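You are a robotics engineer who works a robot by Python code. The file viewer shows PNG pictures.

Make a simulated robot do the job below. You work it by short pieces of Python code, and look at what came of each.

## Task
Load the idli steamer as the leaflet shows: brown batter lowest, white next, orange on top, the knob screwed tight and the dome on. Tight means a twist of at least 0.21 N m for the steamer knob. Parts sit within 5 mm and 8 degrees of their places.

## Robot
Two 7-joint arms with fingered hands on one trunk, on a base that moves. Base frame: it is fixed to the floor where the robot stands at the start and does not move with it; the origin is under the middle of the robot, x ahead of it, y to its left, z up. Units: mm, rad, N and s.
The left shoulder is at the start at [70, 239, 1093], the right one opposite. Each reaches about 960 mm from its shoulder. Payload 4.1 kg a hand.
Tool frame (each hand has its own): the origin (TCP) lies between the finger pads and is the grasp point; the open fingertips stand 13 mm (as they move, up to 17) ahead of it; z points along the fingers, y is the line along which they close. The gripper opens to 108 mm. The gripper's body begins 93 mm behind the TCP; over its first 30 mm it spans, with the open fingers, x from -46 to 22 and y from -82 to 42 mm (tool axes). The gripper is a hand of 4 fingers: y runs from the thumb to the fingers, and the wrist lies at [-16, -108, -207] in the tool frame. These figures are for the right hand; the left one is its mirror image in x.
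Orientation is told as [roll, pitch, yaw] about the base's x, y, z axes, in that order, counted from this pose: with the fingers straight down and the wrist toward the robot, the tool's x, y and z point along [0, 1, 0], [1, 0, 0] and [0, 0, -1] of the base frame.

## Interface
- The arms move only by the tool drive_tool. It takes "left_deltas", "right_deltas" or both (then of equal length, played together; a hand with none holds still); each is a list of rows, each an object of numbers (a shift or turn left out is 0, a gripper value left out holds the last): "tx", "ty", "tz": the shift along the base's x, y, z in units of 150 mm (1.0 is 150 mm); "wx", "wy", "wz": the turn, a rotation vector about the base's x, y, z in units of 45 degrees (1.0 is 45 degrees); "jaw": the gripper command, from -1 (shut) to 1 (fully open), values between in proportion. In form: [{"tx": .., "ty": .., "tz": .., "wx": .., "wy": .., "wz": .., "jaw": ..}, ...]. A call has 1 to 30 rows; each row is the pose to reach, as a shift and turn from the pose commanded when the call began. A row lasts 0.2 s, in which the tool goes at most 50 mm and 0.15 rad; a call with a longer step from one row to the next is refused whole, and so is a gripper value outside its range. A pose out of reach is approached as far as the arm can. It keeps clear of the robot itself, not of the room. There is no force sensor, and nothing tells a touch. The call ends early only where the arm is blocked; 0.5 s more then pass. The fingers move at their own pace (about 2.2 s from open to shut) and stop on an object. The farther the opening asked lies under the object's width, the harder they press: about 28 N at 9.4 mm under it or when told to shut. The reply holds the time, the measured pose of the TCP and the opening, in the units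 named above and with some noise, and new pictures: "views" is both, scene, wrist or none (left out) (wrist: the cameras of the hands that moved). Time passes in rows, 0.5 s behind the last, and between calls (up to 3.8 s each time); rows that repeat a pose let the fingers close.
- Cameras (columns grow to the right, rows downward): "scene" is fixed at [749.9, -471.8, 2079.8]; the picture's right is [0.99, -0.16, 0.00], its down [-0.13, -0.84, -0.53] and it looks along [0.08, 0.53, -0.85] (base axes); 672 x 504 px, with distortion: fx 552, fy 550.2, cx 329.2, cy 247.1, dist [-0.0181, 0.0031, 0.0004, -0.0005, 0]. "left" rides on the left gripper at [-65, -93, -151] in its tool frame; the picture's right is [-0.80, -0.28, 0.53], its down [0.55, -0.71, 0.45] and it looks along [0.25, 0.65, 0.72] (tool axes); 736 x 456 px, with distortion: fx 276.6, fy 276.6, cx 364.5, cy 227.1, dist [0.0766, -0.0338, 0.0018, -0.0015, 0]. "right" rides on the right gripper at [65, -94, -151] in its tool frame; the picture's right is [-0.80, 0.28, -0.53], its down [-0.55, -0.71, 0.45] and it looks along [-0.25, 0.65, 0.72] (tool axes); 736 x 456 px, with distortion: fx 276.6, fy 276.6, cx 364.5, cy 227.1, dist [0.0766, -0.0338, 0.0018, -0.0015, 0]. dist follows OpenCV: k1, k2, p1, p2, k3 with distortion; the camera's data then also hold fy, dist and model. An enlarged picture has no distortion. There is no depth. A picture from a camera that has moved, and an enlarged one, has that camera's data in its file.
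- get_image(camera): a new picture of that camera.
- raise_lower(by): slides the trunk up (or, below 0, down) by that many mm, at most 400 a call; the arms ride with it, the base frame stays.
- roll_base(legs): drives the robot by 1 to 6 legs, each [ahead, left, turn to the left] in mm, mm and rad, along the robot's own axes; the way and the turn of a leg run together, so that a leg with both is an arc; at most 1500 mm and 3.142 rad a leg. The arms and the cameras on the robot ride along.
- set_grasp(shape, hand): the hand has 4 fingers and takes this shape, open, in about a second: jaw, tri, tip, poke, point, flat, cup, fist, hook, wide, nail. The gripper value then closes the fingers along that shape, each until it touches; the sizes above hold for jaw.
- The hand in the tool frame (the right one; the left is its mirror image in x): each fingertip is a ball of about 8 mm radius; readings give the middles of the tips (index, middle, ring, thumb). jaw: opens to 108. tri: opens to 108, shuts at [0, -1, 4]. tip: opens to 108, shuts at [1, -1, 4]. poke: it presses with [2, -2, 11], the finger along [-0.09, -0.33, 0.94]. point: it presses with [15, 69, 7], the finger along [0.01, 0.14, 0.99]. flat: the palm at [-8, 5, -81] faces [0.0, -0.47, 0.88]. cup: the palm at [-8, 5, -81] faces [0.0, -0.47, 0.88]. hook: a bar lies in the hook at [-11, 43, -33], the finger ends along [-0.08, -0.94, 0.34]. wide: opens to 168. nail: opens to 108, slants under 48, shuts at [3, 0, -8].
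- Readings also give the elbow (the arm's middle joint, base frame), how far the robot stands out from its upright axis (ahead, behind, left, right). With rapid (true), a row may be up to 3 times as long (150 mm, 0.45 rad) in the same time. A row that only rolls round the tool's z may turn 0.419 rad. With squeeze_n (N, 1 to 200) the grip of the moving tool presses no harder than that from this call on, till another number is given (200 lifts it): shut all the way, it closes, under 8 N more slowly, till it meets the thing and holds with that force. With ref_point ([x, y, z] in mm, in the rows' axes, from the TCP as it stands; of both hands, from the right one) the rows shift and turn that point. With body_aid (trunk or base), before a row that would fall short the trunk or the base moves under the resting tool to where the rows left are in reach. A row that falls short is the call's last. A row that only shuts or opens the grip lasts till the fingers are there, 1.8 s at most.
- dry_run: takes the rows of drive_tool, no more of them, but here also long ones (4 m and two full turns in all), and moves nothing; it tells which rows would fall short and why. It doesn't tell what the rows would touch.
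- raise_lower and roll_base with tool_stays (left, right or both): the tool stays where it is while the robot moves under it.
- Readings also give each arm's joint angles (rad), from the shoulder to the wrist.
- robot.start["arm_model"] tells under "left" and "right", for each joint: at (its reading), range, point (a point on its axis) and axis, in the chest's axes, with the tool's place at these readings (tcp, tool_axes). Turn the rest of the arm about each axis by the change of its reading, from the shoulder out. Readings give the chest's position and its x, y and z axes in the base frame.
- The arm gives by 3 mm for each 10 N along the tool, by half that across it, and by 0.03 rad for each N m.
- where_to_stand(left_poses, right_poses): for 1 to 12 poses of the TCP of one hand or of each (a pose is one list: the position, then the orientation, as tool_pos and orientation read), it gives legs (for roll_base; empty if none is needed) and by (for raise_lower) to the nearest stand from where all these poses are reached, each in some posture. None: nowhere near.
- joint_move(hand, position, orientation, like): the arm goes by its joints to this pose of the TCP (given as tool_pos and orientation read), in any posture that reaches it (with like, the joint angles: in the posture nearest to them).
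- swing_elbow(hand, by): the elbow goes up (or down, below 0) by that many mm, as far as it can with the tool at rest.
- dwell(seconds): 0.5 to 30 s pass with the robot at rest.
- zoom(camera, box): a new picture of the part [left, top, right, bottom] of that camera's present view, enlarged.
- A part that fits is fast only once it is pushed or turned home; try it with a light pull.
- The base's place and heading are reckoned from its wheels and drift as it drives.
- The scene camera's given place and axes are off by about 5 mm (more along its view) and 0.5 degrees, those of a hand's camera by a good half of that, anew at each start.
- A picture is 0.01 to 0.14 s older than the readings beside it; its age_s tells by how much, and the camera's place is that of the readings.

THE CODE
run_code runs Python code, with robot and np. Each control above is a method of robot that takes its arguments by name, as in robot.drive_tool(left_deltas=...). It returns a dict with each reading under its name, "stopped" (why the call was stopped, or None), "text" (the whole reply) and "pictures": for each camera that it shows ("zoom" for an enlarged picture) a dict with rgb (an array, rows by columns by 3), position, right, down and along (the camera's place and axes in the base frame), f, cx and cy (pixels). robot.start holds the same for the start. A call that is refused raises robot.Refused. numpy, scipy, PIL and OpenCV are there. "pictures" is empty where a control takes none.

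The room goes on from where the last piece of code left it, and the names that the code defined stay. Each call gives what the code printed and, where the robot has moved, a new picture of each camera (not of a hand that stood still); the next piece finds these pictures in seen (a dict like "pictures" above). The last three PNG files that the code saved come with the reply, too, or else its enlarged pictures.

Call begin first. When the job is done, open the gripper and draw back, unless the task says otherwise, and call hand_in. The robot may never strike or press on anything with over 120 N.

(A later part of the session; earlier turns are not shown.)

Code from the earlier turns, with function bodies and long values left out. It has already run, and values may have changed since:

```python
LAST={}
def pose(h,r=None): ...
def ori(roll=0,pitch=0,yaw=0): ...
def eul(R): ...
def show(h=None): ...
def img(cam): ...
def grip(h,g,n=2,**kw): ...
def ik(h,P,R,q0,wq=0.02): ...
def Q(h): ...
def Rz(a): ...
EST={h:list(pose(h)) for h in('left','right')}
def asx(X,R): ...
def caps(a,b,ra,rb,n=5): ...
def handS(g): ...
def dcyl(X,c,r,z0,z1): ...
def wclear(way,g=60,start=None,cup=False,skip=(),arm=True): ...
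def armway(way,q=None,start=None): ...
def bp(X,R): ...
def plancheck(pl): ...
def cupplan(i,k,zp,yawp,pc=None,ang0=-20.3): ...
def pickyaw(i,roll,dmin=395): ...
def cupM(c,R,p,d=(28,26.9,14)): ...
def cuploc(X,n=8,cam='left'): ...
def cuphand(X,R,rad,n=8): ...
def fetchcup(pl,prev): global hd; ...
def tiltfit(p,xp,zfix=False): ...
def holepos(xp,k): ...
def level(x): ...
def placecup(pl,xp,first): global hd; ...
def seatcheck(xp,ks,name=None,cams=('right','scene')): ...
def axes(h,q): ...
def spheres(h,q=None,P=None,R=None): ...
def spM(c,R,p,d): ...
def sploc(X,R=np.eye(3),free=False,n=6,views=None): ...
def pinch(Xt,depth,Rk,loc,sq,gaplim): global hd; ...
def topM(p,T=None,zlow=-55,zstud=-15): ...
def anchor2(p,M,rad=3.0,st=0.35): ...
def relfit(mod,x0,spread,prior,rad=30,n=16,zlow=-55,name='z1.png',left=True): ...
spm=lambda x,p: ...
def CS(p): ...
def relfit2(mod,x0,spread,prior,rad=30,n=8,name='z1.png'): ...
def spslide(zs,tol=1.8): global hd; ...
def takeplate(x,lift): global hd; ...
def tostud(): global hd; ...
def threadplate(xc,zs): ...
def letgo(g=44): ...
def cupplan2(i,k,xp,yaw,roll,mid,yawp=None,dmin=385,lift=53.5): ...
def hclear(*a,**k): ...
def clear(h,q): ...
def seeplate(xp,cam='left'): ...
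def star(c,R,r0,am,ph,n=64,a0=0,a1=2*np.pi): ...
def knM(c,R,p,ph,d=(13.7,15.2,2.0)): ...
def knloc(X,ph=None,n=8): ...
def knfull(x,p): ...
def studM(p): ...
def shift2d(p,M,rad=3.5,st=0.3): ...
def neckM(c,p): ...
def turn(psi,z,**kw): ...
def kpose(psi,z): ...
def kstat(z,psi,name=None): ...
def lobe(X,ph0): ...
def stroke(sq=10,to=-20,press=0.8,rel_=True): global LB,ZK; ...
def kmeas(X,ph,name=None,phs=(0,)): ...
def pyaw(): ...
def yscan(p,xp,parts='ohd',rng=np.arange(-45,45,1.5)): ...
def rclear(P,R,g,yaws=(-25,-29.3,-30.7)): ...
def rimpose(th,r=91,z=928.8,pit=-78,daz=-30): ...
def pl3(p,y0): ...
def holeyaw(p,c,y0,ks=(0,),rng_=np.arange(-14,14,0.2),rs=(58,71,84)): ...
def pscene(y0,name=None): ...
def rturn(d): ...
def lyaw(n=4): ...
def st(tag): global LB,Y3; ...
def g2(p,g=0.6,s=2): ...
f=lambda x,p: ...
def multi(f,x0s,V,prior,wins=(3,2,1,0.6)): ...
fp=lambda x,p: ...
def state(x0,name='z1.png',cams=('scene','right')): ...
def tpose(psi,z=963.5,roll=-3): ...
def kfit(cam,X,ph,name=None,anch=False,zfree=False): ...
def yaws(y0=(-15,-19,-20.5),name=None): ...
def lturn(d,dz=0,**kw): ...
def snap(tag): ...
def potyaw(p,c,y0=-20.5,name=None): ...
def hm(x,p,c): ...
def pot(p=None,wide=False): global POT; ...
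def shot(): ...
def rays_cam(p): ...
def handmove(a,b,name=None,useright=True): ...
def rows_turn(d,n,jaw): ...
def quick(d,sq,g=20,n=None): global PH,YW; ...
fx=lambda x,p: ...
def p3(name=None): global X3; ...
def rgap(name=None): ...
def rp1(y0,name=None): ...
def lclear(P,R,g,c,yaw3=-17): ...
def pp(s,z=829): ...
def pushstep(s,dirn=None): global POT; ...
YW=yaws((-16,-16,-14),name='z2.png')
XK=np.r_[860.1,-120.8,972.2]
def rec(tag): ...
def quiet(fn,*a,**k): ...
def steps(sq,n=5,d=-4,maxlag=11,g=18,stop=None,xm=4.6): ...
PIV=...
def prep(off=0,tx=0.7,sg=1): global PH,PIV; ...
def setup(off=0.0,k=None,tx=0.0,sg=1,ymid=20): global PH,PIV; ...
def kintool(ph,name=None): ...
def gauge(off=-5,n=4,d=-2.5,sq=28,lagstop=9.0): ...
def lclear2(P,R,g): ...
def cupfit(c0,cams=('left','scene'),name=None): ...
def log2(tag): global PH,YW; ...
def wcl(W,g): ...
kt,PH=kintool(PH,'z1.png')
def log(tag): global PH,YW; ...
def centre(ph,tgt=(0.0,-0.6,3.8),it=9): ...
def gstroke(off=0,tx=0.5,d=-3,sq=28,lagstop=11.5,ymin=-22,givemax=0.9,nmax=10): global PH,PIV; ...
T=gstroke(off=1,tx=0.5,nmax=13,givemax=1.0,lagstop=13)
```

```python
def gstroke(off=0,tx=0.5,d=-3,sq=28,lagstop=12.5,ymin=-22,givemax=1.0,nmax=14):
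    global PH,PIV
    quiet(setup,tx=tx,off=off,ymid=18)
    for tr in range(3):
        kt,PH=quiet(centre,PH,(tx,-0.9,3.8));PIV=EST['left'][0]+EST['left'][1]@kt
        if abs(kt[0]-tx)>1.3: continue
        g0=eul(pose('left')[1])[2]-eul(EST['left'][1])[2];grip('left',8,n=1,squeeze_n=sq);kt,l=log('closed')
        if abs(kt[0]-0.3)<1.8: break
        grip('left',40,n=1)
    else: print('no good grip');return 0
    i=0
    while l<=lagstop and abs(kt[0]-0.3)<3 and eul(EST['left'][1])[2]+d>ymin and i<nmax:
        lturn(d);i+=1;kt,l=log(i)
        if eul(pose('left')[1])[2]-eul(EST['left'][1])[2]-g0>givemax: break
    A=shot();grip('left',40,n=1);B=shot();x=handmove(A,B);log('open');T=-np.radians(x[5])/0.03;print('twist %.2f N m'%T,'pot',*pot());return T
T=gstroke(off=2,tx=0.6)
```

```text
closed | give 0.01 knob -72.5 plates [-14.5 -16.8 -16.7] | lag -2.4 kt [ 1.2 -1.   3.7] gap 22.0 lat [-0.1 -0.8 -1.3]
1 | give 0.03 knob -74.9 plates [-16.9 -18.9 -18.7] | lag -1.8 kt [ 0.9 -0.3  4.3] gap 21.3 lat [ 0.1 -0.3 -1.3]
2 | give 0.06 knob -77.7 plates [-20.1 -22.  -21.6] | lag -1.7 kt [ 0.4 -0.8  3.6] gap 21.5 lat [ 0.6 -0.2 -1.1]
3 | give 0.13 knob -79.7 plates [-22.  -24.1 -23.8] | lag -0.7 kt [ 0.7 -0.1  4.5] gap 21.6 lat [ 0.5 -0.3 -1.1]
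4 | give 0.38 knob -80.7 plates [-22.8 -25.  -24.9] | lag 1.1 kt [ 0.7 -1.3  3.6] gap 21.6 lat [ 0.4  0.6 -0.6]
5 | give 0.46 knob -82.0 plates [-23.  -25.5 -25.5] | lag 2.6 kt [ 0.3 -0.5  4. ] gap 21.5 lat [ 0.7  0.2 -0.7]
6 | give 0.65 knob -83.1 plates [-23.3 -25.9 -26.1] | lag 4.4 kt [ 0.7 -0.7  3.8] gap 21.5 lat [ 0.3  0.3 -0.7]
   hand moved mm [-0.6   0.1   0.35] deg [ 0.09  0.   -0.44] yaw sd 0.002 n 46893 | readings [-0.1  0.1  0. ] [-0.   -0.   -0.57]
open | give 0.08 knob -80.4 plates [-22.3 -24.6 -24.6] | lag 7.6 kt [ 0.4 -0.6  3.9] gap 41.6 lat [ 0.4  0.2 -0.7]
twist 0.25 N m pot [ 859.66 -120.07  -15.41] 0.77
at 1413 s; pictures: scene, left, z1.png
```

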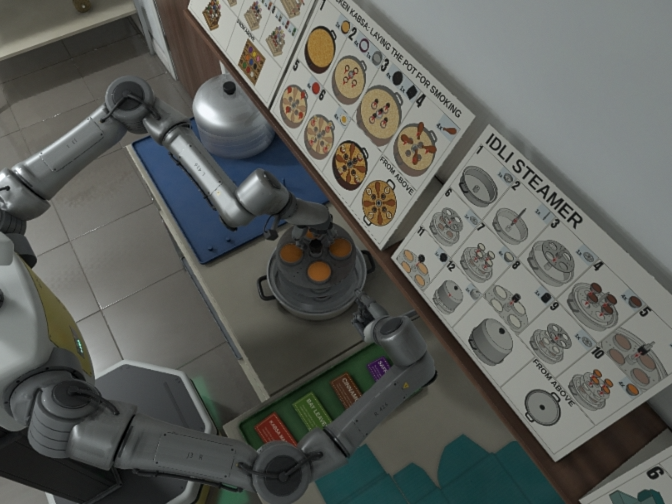

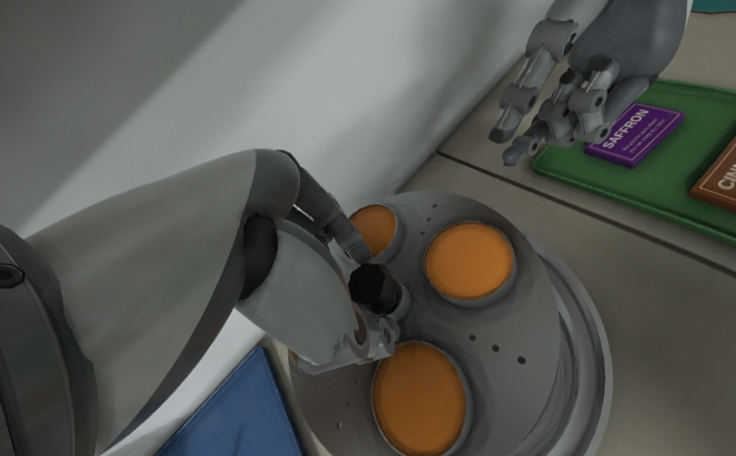

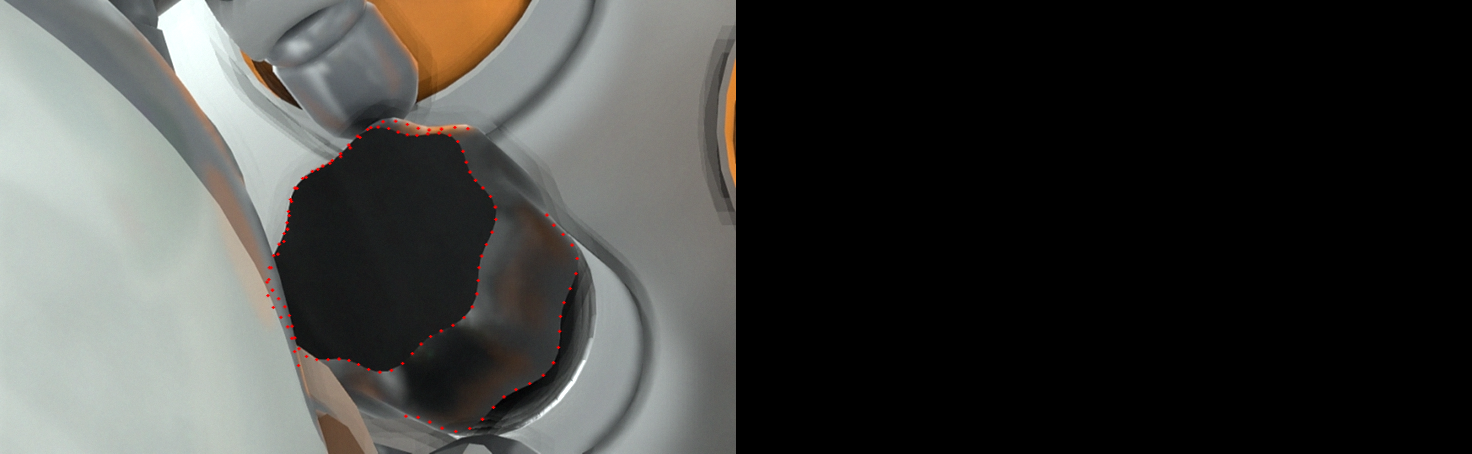

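```python
T=gstroke(off=4,tx=0.6,givemax=1.0,nmax=16)
```

```text
closed | give -0.23 knob -78.8 plates [-21.2 -23.5 -23.3] | lag -2.2 kt [-1.4 -1.3  3.3] gap 23.6 lat [-0.2 -0.5 -1.1]
1 | give 0.08 knob -80.0 plates [-22.  -24.2 -23.9] | lag -0.7 kt [-1.7 -2.4  3.5] gap 25.9 lat [ 0.6  0.9 -1.3]
2 | give 0.27 knob -80.7 plates [-22.1 -24.5 -24.3] | lag 1.5 kt [-2.2 -1.8  3.4] gap 23.5 lat [ 0.4  0.9 -1.2]
3 | give 0.12 knob -79.6 plates [-22.2 -24.4 -24.2] | lag 5.7 kt [-0.8 -1.3  2.8] gap 23.4 lat [ 0.5  0.3 -0.4]
4 | give 0.20 knob -81.2 plates [-22.8 -25.2 -25.1] | lag 7.1 kt [-1.  -1.   3.6] gap 23.3 lat [ 0.8  0.3 -0.9]
5 | give 0.39 knob -81.7 plates [-23.  -25.5 -25.5] | lag 9.3 kt [ 0.3 -0.4  3.9] gap 23.3 lat [ 0.  -0.4 -1.3]
6 | give 0.47 knob -82.8 plates [-23.3 -25.9 -26.1] | lag 11.2 kt [ 0.3 -0.4  2.9] gap 22.7 lat [-0.1 -0.2 -0. ]
7 | give 0.26 knob -83.3 plates [-23.4 -26.  -26.2] | lag 13.9 kt [ 0.6 -0.6  3.1] gap 22.6 lat [-0.3 -0.  -0.2]
   hand moved mm [0.5  0.19 0.86] deg [-0.03  0.04 -0.41] yaw sd 0.002 n 24495 | readings [0.4 2.  1.1] [-0.16  0.14 -0.4 ]
open | give -0.14 knob -80.5 plates [-22.4 -24.9 -24.9] | lag 17.0 kt [-1.3 -2.1  5.7] gap 40.7 lat [ 1.5  0.9 -1.4]
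twist 0.24 N m pot [ 859.74 -120.04  -15.44] 0.78
at 1429 s; pictures: scene, left, z1.png
```

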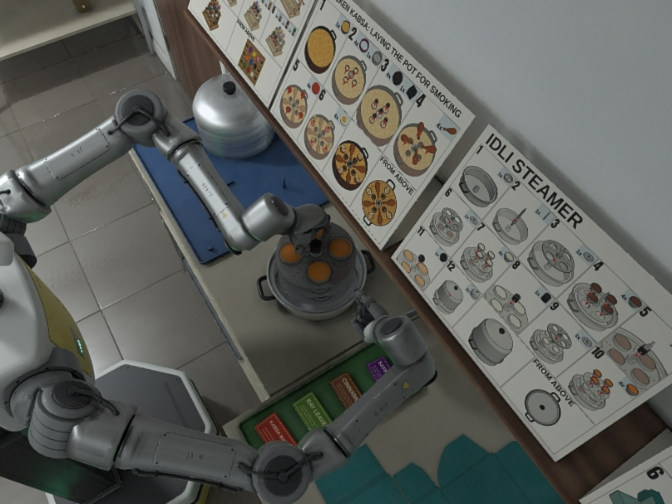

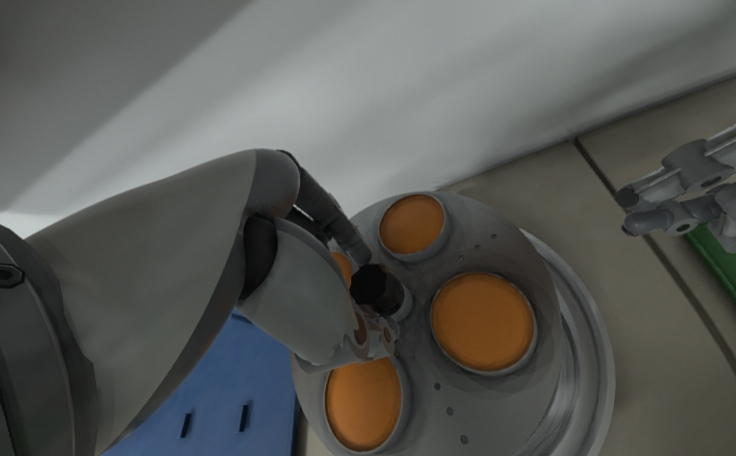

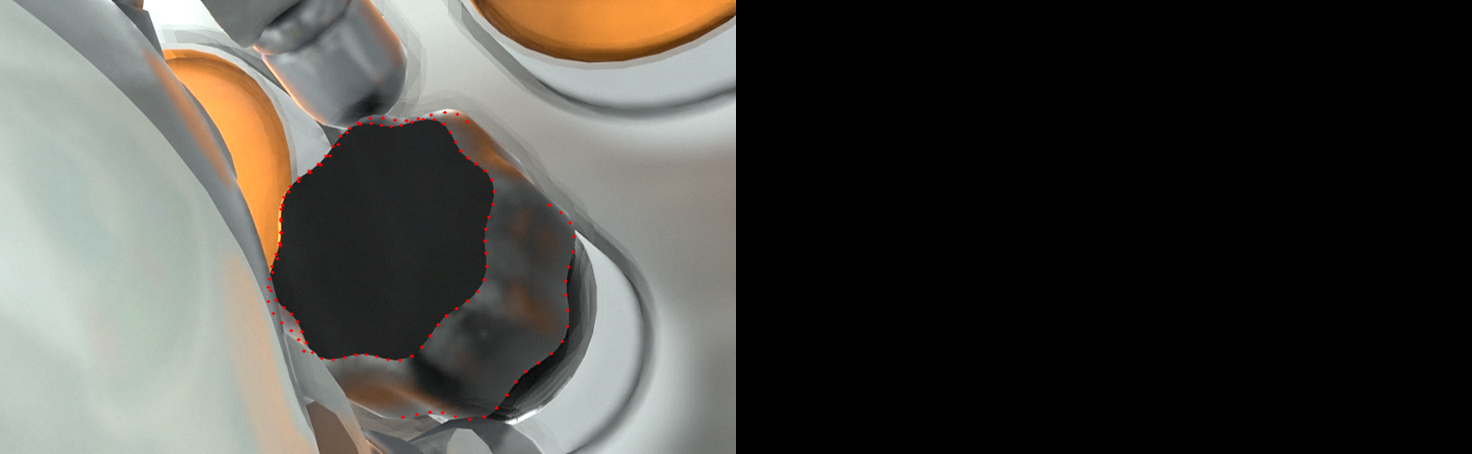

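```python
for yaw in(-22,-30,-38):
    R=Rz(yaw)@ori(-3,0,0);P=np.r_[XK[:2],967];q,e=ik('left',P,R,Q('left'));print(yaw,q.round(2),round(e,3),clear('left',q),hclear(P,R,46,skip=('rod',))['shelf'])
def gstroke(off=0,tx=0.9,d=-3,sq=28,lagstop=12,ymin=-32,givemax=1.05,nmax=14):
    global PH,PIV
    for tr in range(3):
        quiet(setup,tx=tx,off=off,ymid=14)
        kt,PH=quiet(centre,PH,(tx,-0.7,3.8));PIV=EST['left'][0]+EST['left'][1]@kt
        if abs(kt[0]-tx)>1.3: continue
        g0=eul(pose('left')[1])[2]-eul(EST['left'][1])[2];grip('left',8,n=1,squeeze_n=sq);kt,l=log('closed yaw %.0f'%eul(EST['left'][1])[2])
        if abs(kt[0]-0.6)<1.1 and l<3.5: break
        grip('left',40,n=1)
    else: print('no good grip');return 0
    i=0
    while l<=lagstop and abs(kt[0]-0.3)<3 and eul(EST['left'][1])[2]+d>ymin and i<nmax:
        lturn(d);i+=1;kt,l=log(i)
        if eul(pose('left')[1])[2]-eul(EST['left'][1])[2]-g0>givemax: break
    A=shot();grip('left',40,n=1);B=shot();x=handmove(A,B);log('open');T=-np.radians(x[5])/0.03;print('twist %.2f N m'%T,'pot',*pot());return T
T=gstroke(off=4)
```

```text
-22 [ 1.74  0.6  -1.6   1.71  1.14 -0.95  1.33] 0.0 [ 42. 141. 200. 135.] 38
-30 [ 1.72  0.62 -1.58  1.7   1.2  -0.88  1.15] 0.0 [ 32. 142. 200. 130.] 28
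-38 [ 1.7   0.63 -1.54  1.68  1.28 -0.84  0.94] 0.0 [ 21. 144. 200. 125.] 17
closed yaw 36 | give 0.11 knob -80.1 plates [-21.7 -24.1 -24. ] | lag -3.7 kt [-4.9 -0.7  3.9] gap 22.1 lat [ 1.7  1.  -1.1]
closed yaw 36 | give 0.01 knob -78.7 plates [-20.2 -22.9 -23. ] | lag -2.6 kt [-1.2 -2.8  0.8] gap 22.7 lat [-0.6  1.9  1.2]
closed yaw -7 | give -0.22 knob -79.1 plates [-20.  -22.7 -23.1] | lag -4.2 kt [ 0.4 -1.   3.3] gap 24.4 lat [ 0.   0.7 -0.4]
1 | give 0.09 knob -80.4 plates [-21.1 -23.9 -24.1] | lag -2.8 kt [ 0.6 -1.   3.2] gap 24.4 lat [ 0.1  0.9 -0.3]
2 | give 0.17 knob -81.6 plates [-22.1 -24.7 -25.1] | lag -1.1 kt [ 0.5 -0.6  3.7] gap 24.0 lat [ 0.5  1.  -0.3]
3 | give 0.13 knob -82.4 plates [-22.8 -25.5 -25.8] | lag 1.1 kt [0.8 0.1 4.2] gap 23.6 lat [ 0.4  0.9 -0.4]
4 | give 0.38 knob -83.0 plates [-23.3 -26.  -26.3] | lag 3.3 kt [0.7 0.8 4.8] gap 23.2 lat [ 0.8  0.9 -0.4]
5 | give 0.57 knob -85.0 plates [-23.4 -26.2 -26.5] | lag 4.2 kt [ 0.5 -0.1  3.6] gap 23.4 lat [ 0.7  0.9 -0.4]
6 | give 0.65 knob -86.4 plates [-23.5 -26.2 -26.6] | lag 5.7 kt [0.5 0.4 4.5] gap 23.4 lat [ 0.9  0.9 -0.5]
7 | give 0.84 knob -88.7 plates [-23.6 -26.3 -26.7] | lag 6.1 kt [-0.   2.6  4.8] gap 23.4 lat [ 1.3 -1.  -0.6]
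   hand moved mm [-0.36  0.08 -0.08] deg [ 0.06  0.16 -0.67] yaw sd 0.002 n 48944 | readings [ 1.4 -1.1  1.4] [ 0.11  0.2  -0.74]
open | give 0.10 knob -86.7 plates [-22.5 -25.  -25.1] | lag 8.9 kt [0.6 1.4 5.9] gap 41.3 lat [ 0.9  0.7 -1.9]
twist 0.39 N m pot [ 859.66 -120.07  -15.47] 0.77
at 1457 s; pictures: scene, left, z1.png
```

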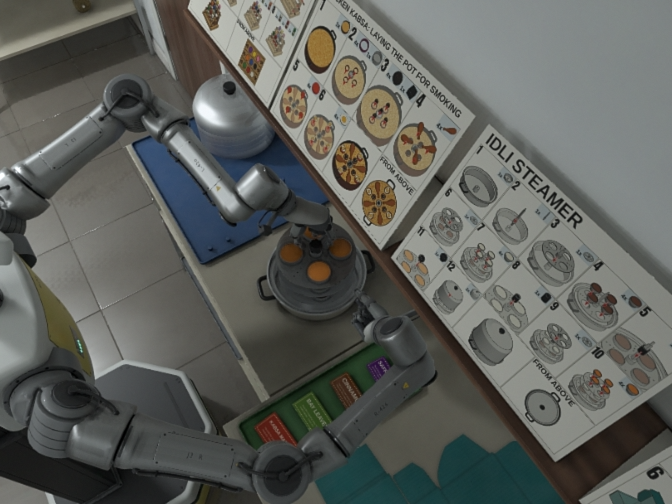

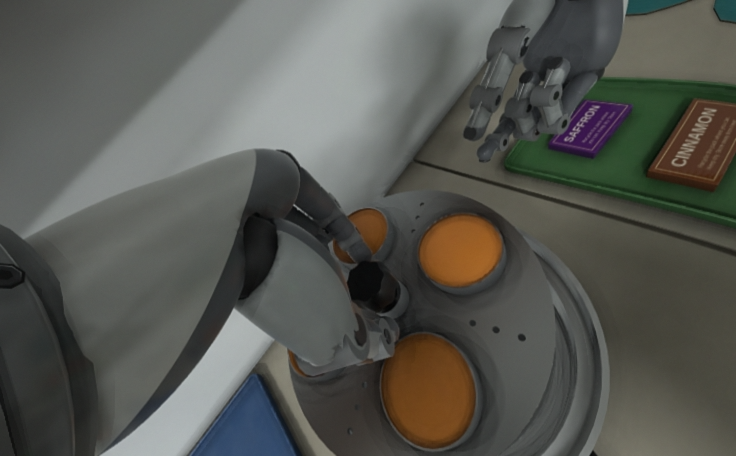

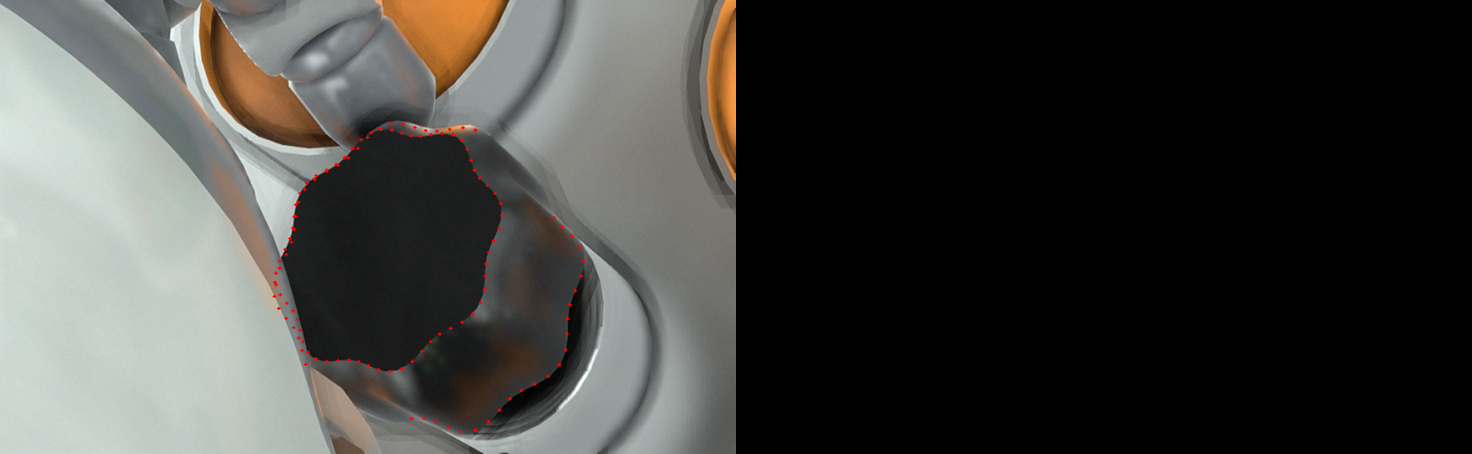

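```python
T=gstroke(off=2,tx=1.2,givemax=1.0,nmax=14)
```

```text
closed yaw 28 | give -0.03 knob -80.8 plates [-16.8 -19.3 -19.5] | lag 3.9 kt [ 0.9 -2.3  2.6] gap 25.9 lat [ 0.   1.5 -0.8]
closed yaw 34 | give 0.08 knob -82.0 plates [-17.8 -20.3 -20.3] | lag -3.3 kt [-1.4 -1.9  3.2] gap 25.0 lat [-1.2  1.3 -0.6]
closed yaw 33 | give 0.06 knob -82.6 plates [-18.4 -21.1 -21.5] | lag -2.7 kt [-0.1 -2.3  1.4] gap 24.2 lat [-0.8  1.1  0.5]
1 | give 0.14 knob -84.9 plates [-20.2 -22.8 -23.2] | lag -2.1 kt [-3.3 -3.6  3.1] gap 23.9 lat [ 1.1  2.3 -0.7]
   hand moved mm [-0.61 -0.26  0.63] deg [-0.13  0.05 -0.15] yaw sd 0.002 n 17294 | readings [-0.2 -1.   0.7] [-0.13  0.12 -0.23]
open | give -0.09 knob -84.0 plates [-20.  -22.4 -22.6] | lag -0.9 kt [-0.9 -0.5  4.7] gap 40.4 lat [ 0.3  1.7 -1.4]
twist 0.09 N m pot [ 859.68 -120.06  -15.47] 0.75
at 1480 s; pictures: scene, left, z1.png
```

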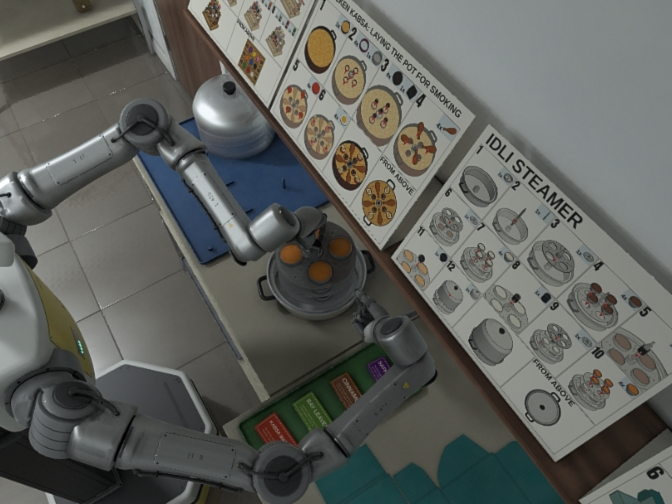

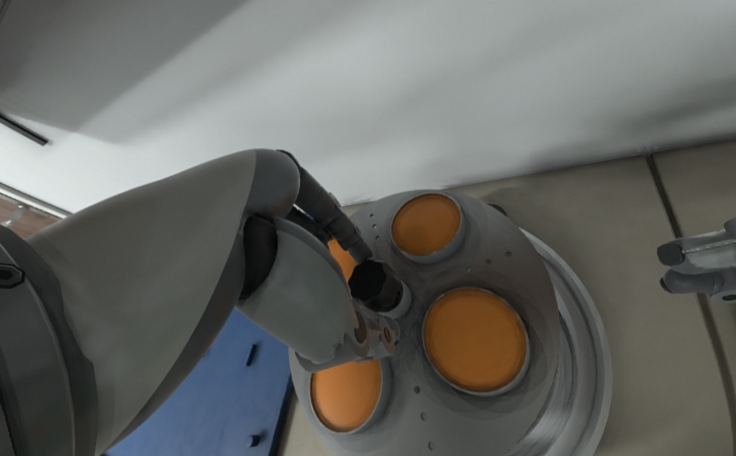

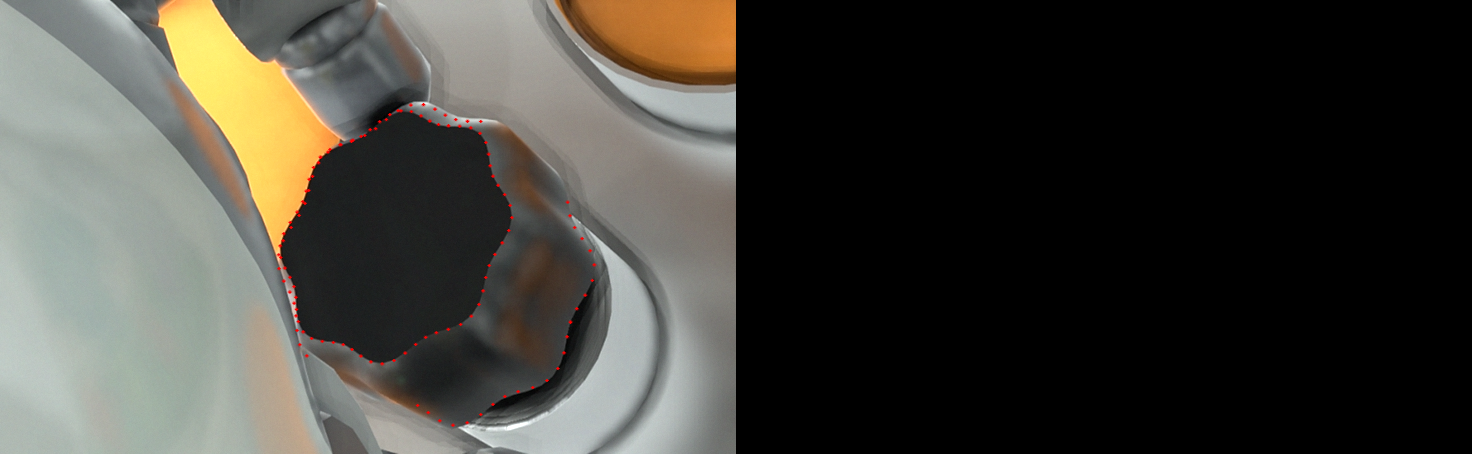

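```python
import inspect
show('left');show('right')
ps=img('scene')
g2(ps,1.0,1.5).save('z1.png')
```

```text
left [ 859.57 -118.91  965.3 ] [-3.15 -0.4  29.43] gap 40.4 tip q [ 1.83  0.4  -1.63  1.59  1.24 -1.5   2.14] elb [ 630.12  169.25 1240.2 ]
right [ 881.23 -278.25  926.8 ] [ -0.74  77.75 -95.31] gap 16.5 tip q [ 0.94  0.95 -0.68  1.05 -1.25  1.46 -1.34] elb [ 526.72 -527.87 1027.7 ]
at 1480 s; pictures: z1.png
```

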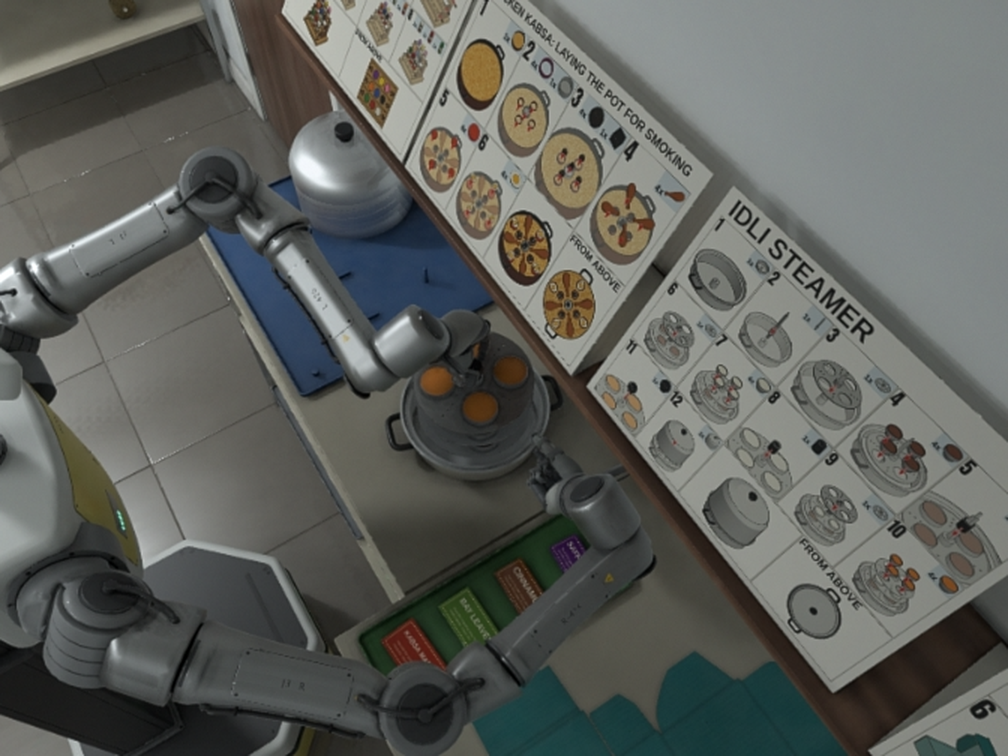

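```python
kt,l=log('now');print(pot())
print(PIV,XK)
```

```text
now | give -0.09 knob -84.0 plates [-20.  -22.4 -22.5] | lag -0.9 kt [-0.9 -0.5  4.7] gap 40.4 lat [ 0.3  1.7 -1.4]
(array([ 859.68, -120.06,  -15.45]), np.float64(0.74))
[ 858.43 -119.45  959.14] [ 860.1 -120.8  972.2]
at 1480 s; pictures: z1.png
```

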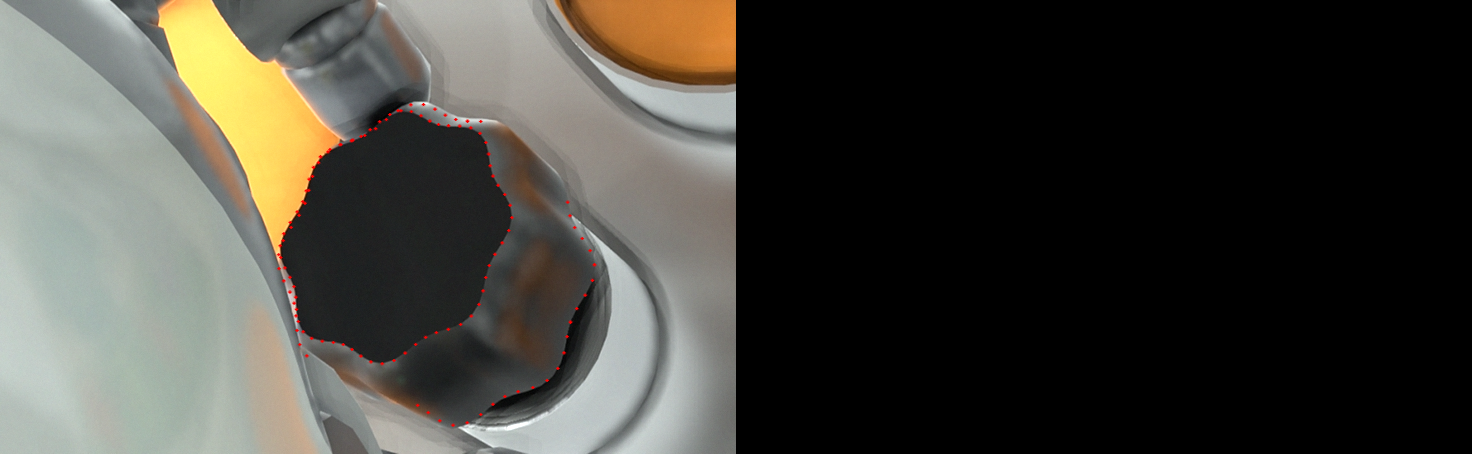

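```python
kt,PH=quiet(centre,PH,(0.6,-0.6,3.8));PIV=EST['left'][0]+EST['left'][1]@kt;print(kt,PH,PIV)
grip('left',18,n=1,squeeze_n=10);kt,l=log('closed')
```

```text
[ 0.11 -1.19  4.44] -83.89348623531338 [ 858.47 -122.43  959.5 ]
closed | give -0.09 knob -83.8 plates [-19.6 -22.1 -22.4] | lag -0.7 kt [ 0.1 -1.4  3.7] gap 28.7 lat [ 0.5  1.4 -1.2]
at 1483 s; pictures: scene, left, z1.png
```

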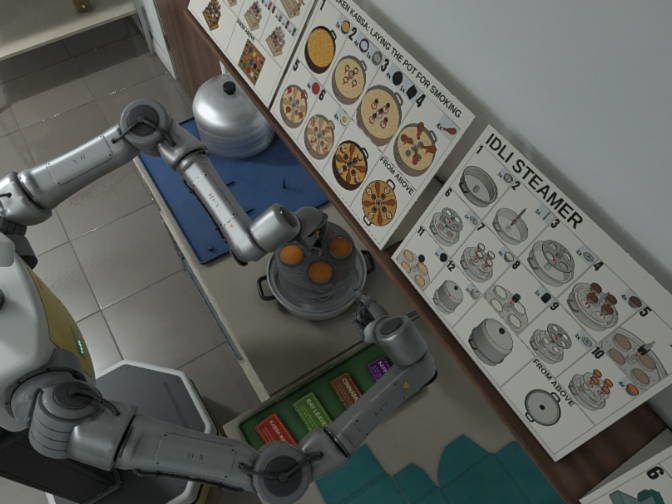

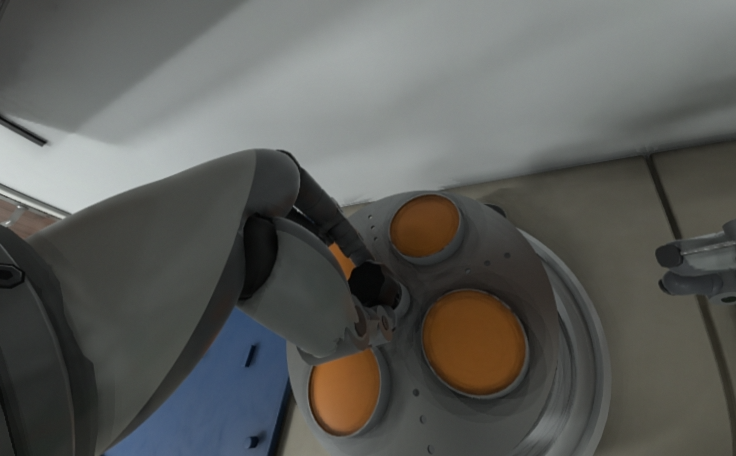

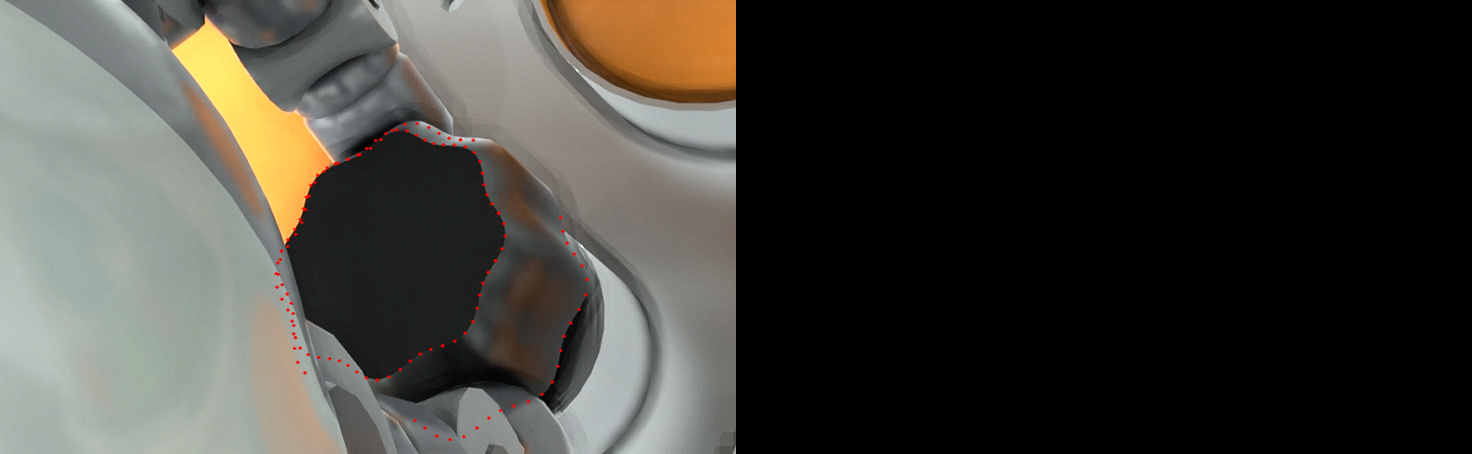

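```python
for i in range(2):
    lturn(2);kt,l=log(i+1);print('inv %.1f'%(PH-YW[0]))
    if YW[0]>-16.5 or abs(l)>7: break
```

```text
1 | give -0.43 knob -83.0 plates [-19.2 -21.8 -22.1] | lag -1.6 kt [ 1.1 -1.2  3.8] gap 27.6 lat [-0.7  0.6 -1.4]
inv -63.8
2 | give -0.02 knob -82.8 plates [-19.  -21.6 -22. ] | lag -3.8 kt [ 0.6 -1.   3.3] gap 27.6 lat [-0.5  0.4 -1.2]
inv -63.9
at 1485 s; pictures: scene, left, z1.png
```

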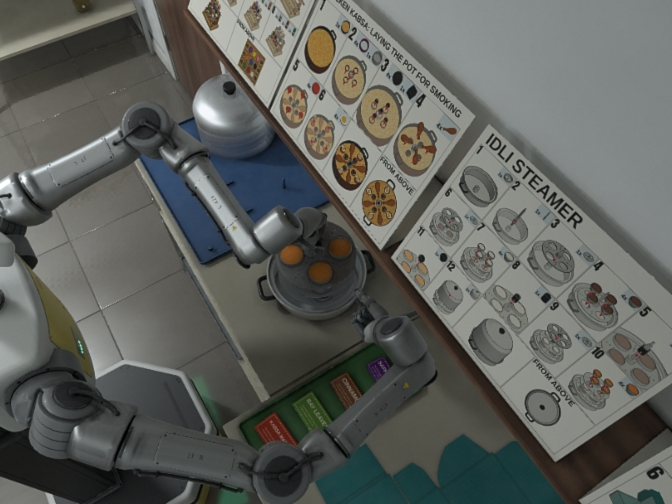

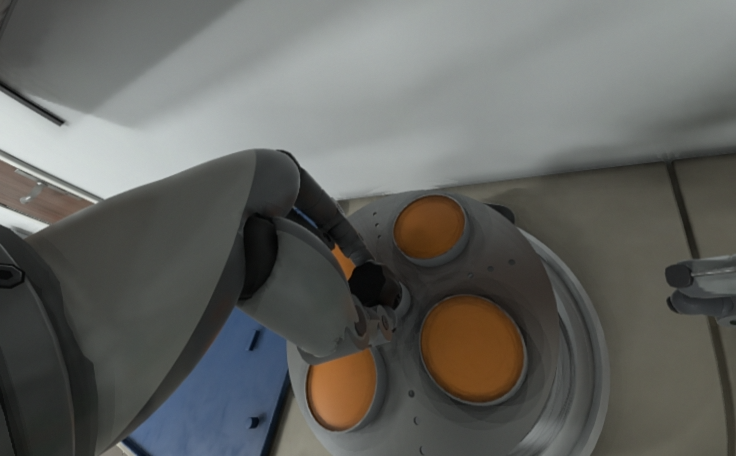

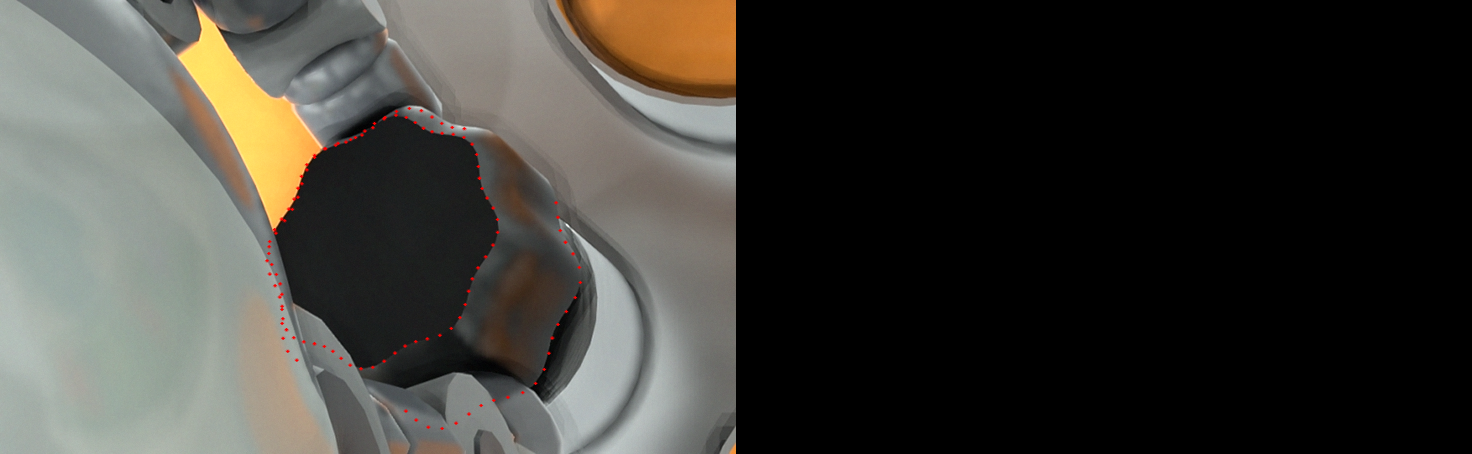

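```python
for i in range(2):
    lturn(2);kt,l=log(i+3);print('inv %.1f'%(PH-YW[0]))
    if YW[0]>-16.5 or abs(l)>7 or PH-YW[0]>-63.2: break
```

```text
3 | give -0.19 knob -82.7 plates [-19.1 -21.5 -21.7] | lag -5.5 kt [-0.1 -1.2  3.2] gap 27.6 lat [ 0.3  0.7 -1.2]
inv -63.6
4 | give -0.19 knob -82.0 plates [-18.6 -21.  -21.2] | lag -6.8 kt [ 0.1 -1.5  3.5] gap 27.6 lat [ 0.2  0.8 -1.5]
inv -63.4
at 1486 s; pictures: scene, left, z1.png
```

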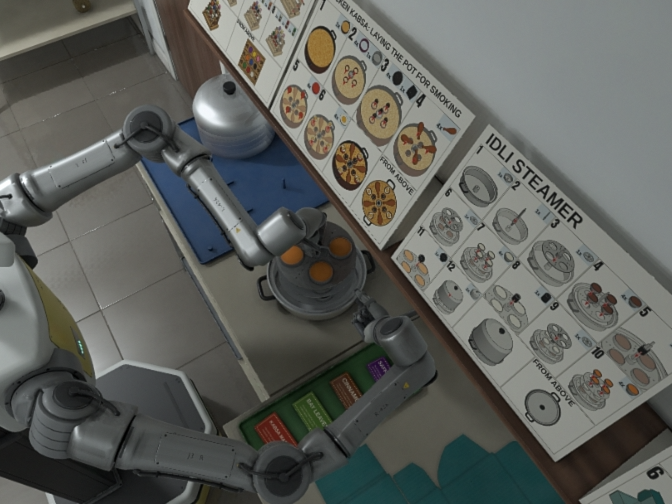

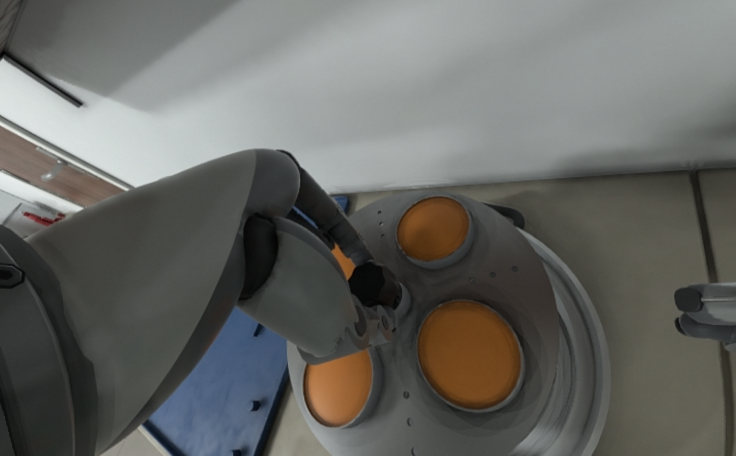

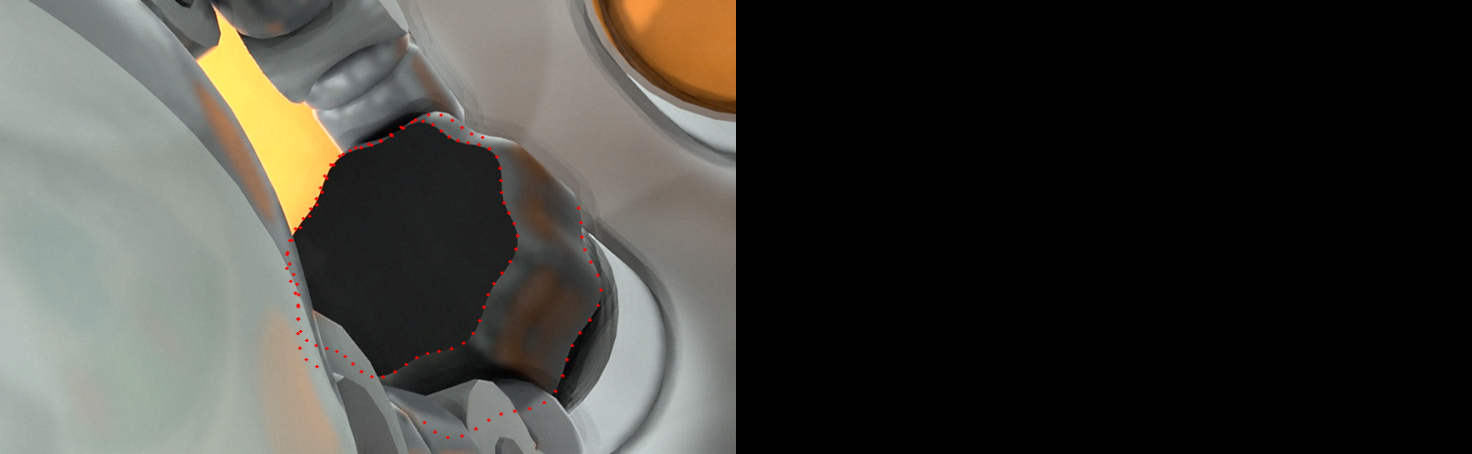

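```python
grip('left',40,n=1);kt,l=log('open');print('inv %.1f'%(PH-YW[0]));print(pot())
kt,l=log('open');print('inv %.1f'%(PH-YW[0]))
```

```text
open | give -0.07 knob -82.8 plates [-19.  -21.4 -21.6] | lag -7.8 kt [ 2.  -1.8  4.6] gap 40.5 lat [-0.5  2.2 -1.2]
inv -63.8
(array([ 859.69, -120.1 ,  -15.4 ]), np.float64(0.72))
open | give -0.07 knob -82.8 plates [-19.  -21.4 -21.6] | lag -7.7 kt [ 2.  -1.8  4.5] gap 40.5 lat [-0.5  2.2 -1.2]
inv -63.8
at 1487 s; pictures: scene, left, z1.png
```

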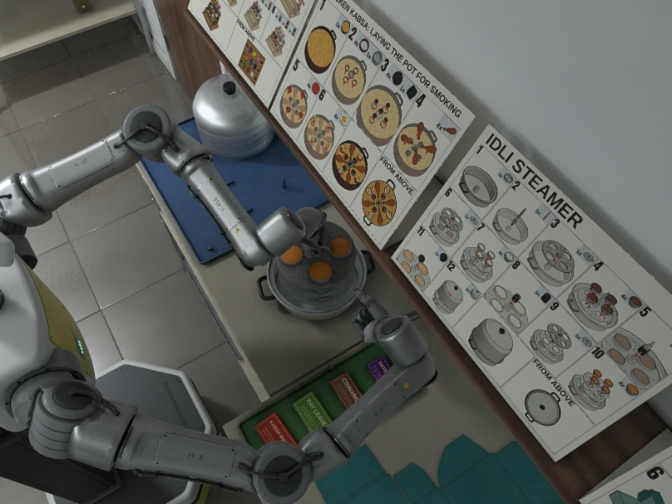

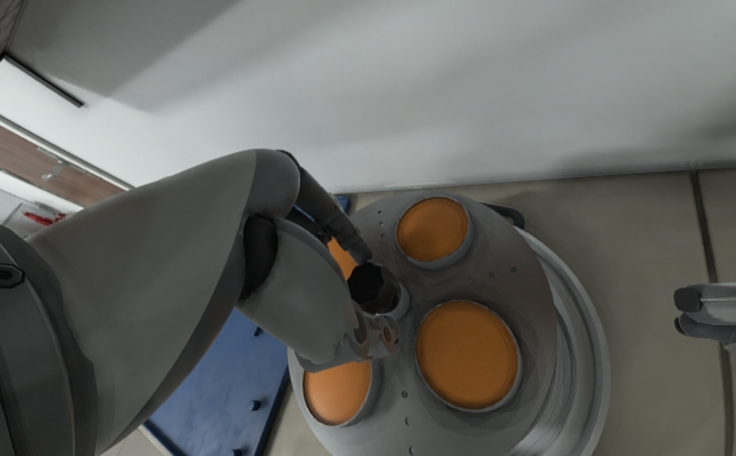

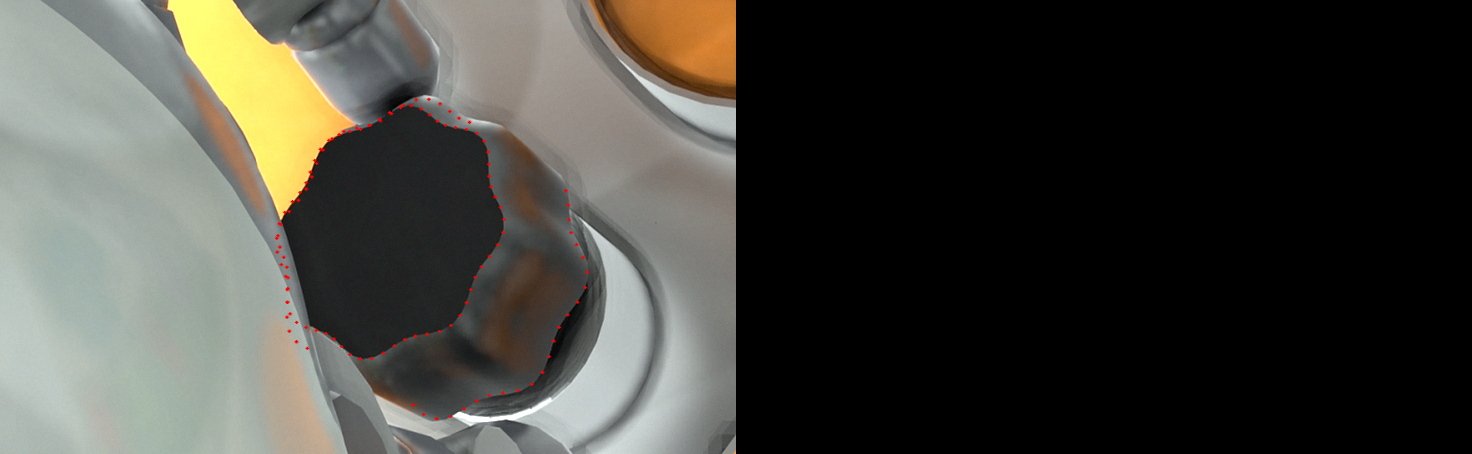

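```python
kt,PH=quiet(centre,PH,(0.6,-0.6,3.8));PIV=EST['left'][0]+EST['left'][1]@kt;print(kt,PH,PIV)
grip('left',18,n=1,squeeze_n=10);kt,l=log('closed');print('inv %.1f'%(PH-YW[0]))
```

```text
[0.5  0.16 3.3 ] -82.84439196594313 [ 858.01 -120.98  960.05]
closed | give -0.01 knob -83.4 plates [-19.6 -22.1 -22.3] | lag -8.4 kt [-0.2 -1.3  2.9] gap 27.9 lat [-0.   1.7 -0.7]
inv -63.8
at 1489 s; pictures: scene, left, z1.png
```

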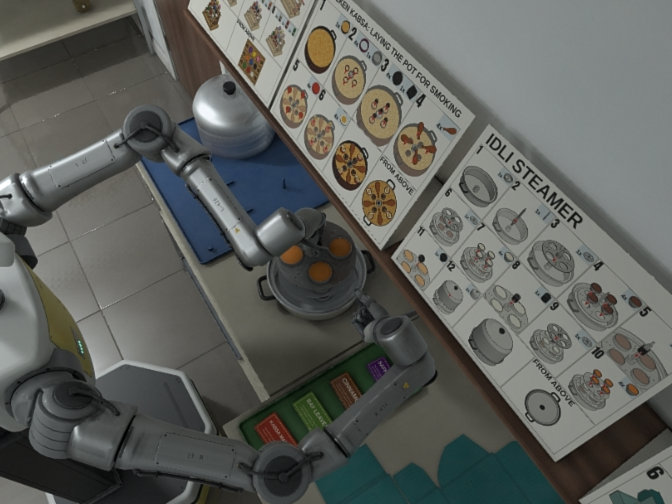

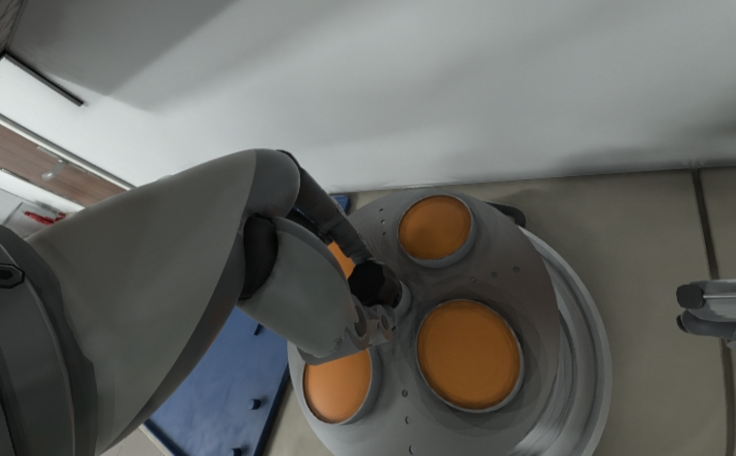

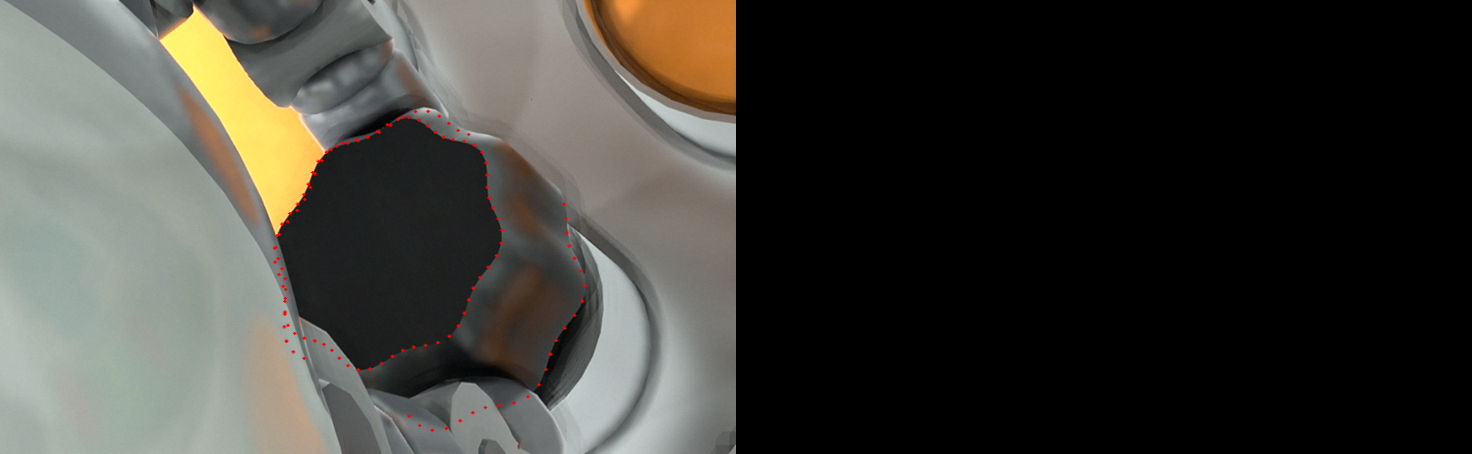

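```python
for i in range(3):
    lturn(2);kt,l=log(i+1);print('inv %.1f'%(PH-YW[0]))
    if YW[0]>-16.5 or abs(l)>13 or PH-YW[0]>-63.1: break
```

```text
1 | give -0.07 knob -82.5 plates [-18.5 -21.2 -21.5] | lag -9.4 kt [ 0.9 -0.2  1.5] gap 28.2 lat [-0.9  0.   0.1]
inv -64.0
2 | give -0.35 knob -81.6 plates [-18.1 -20.6 -20.9] | lag -10.3 kt [ 0.2 -0.3  1.7] gap 27.1 lat [-0.2  0.2 -0.2]
inv -63.5
3 | give 0.06 knob -80.1 plates [-16.2 -18.7 -19. ] | lag -11.2 kt [0.4 0.2 2.6] gap 27.8 lat [-0.3  0.2 -0.3]
inv -63.8
at 1491 s; pictures: scene, left, z1.png
```

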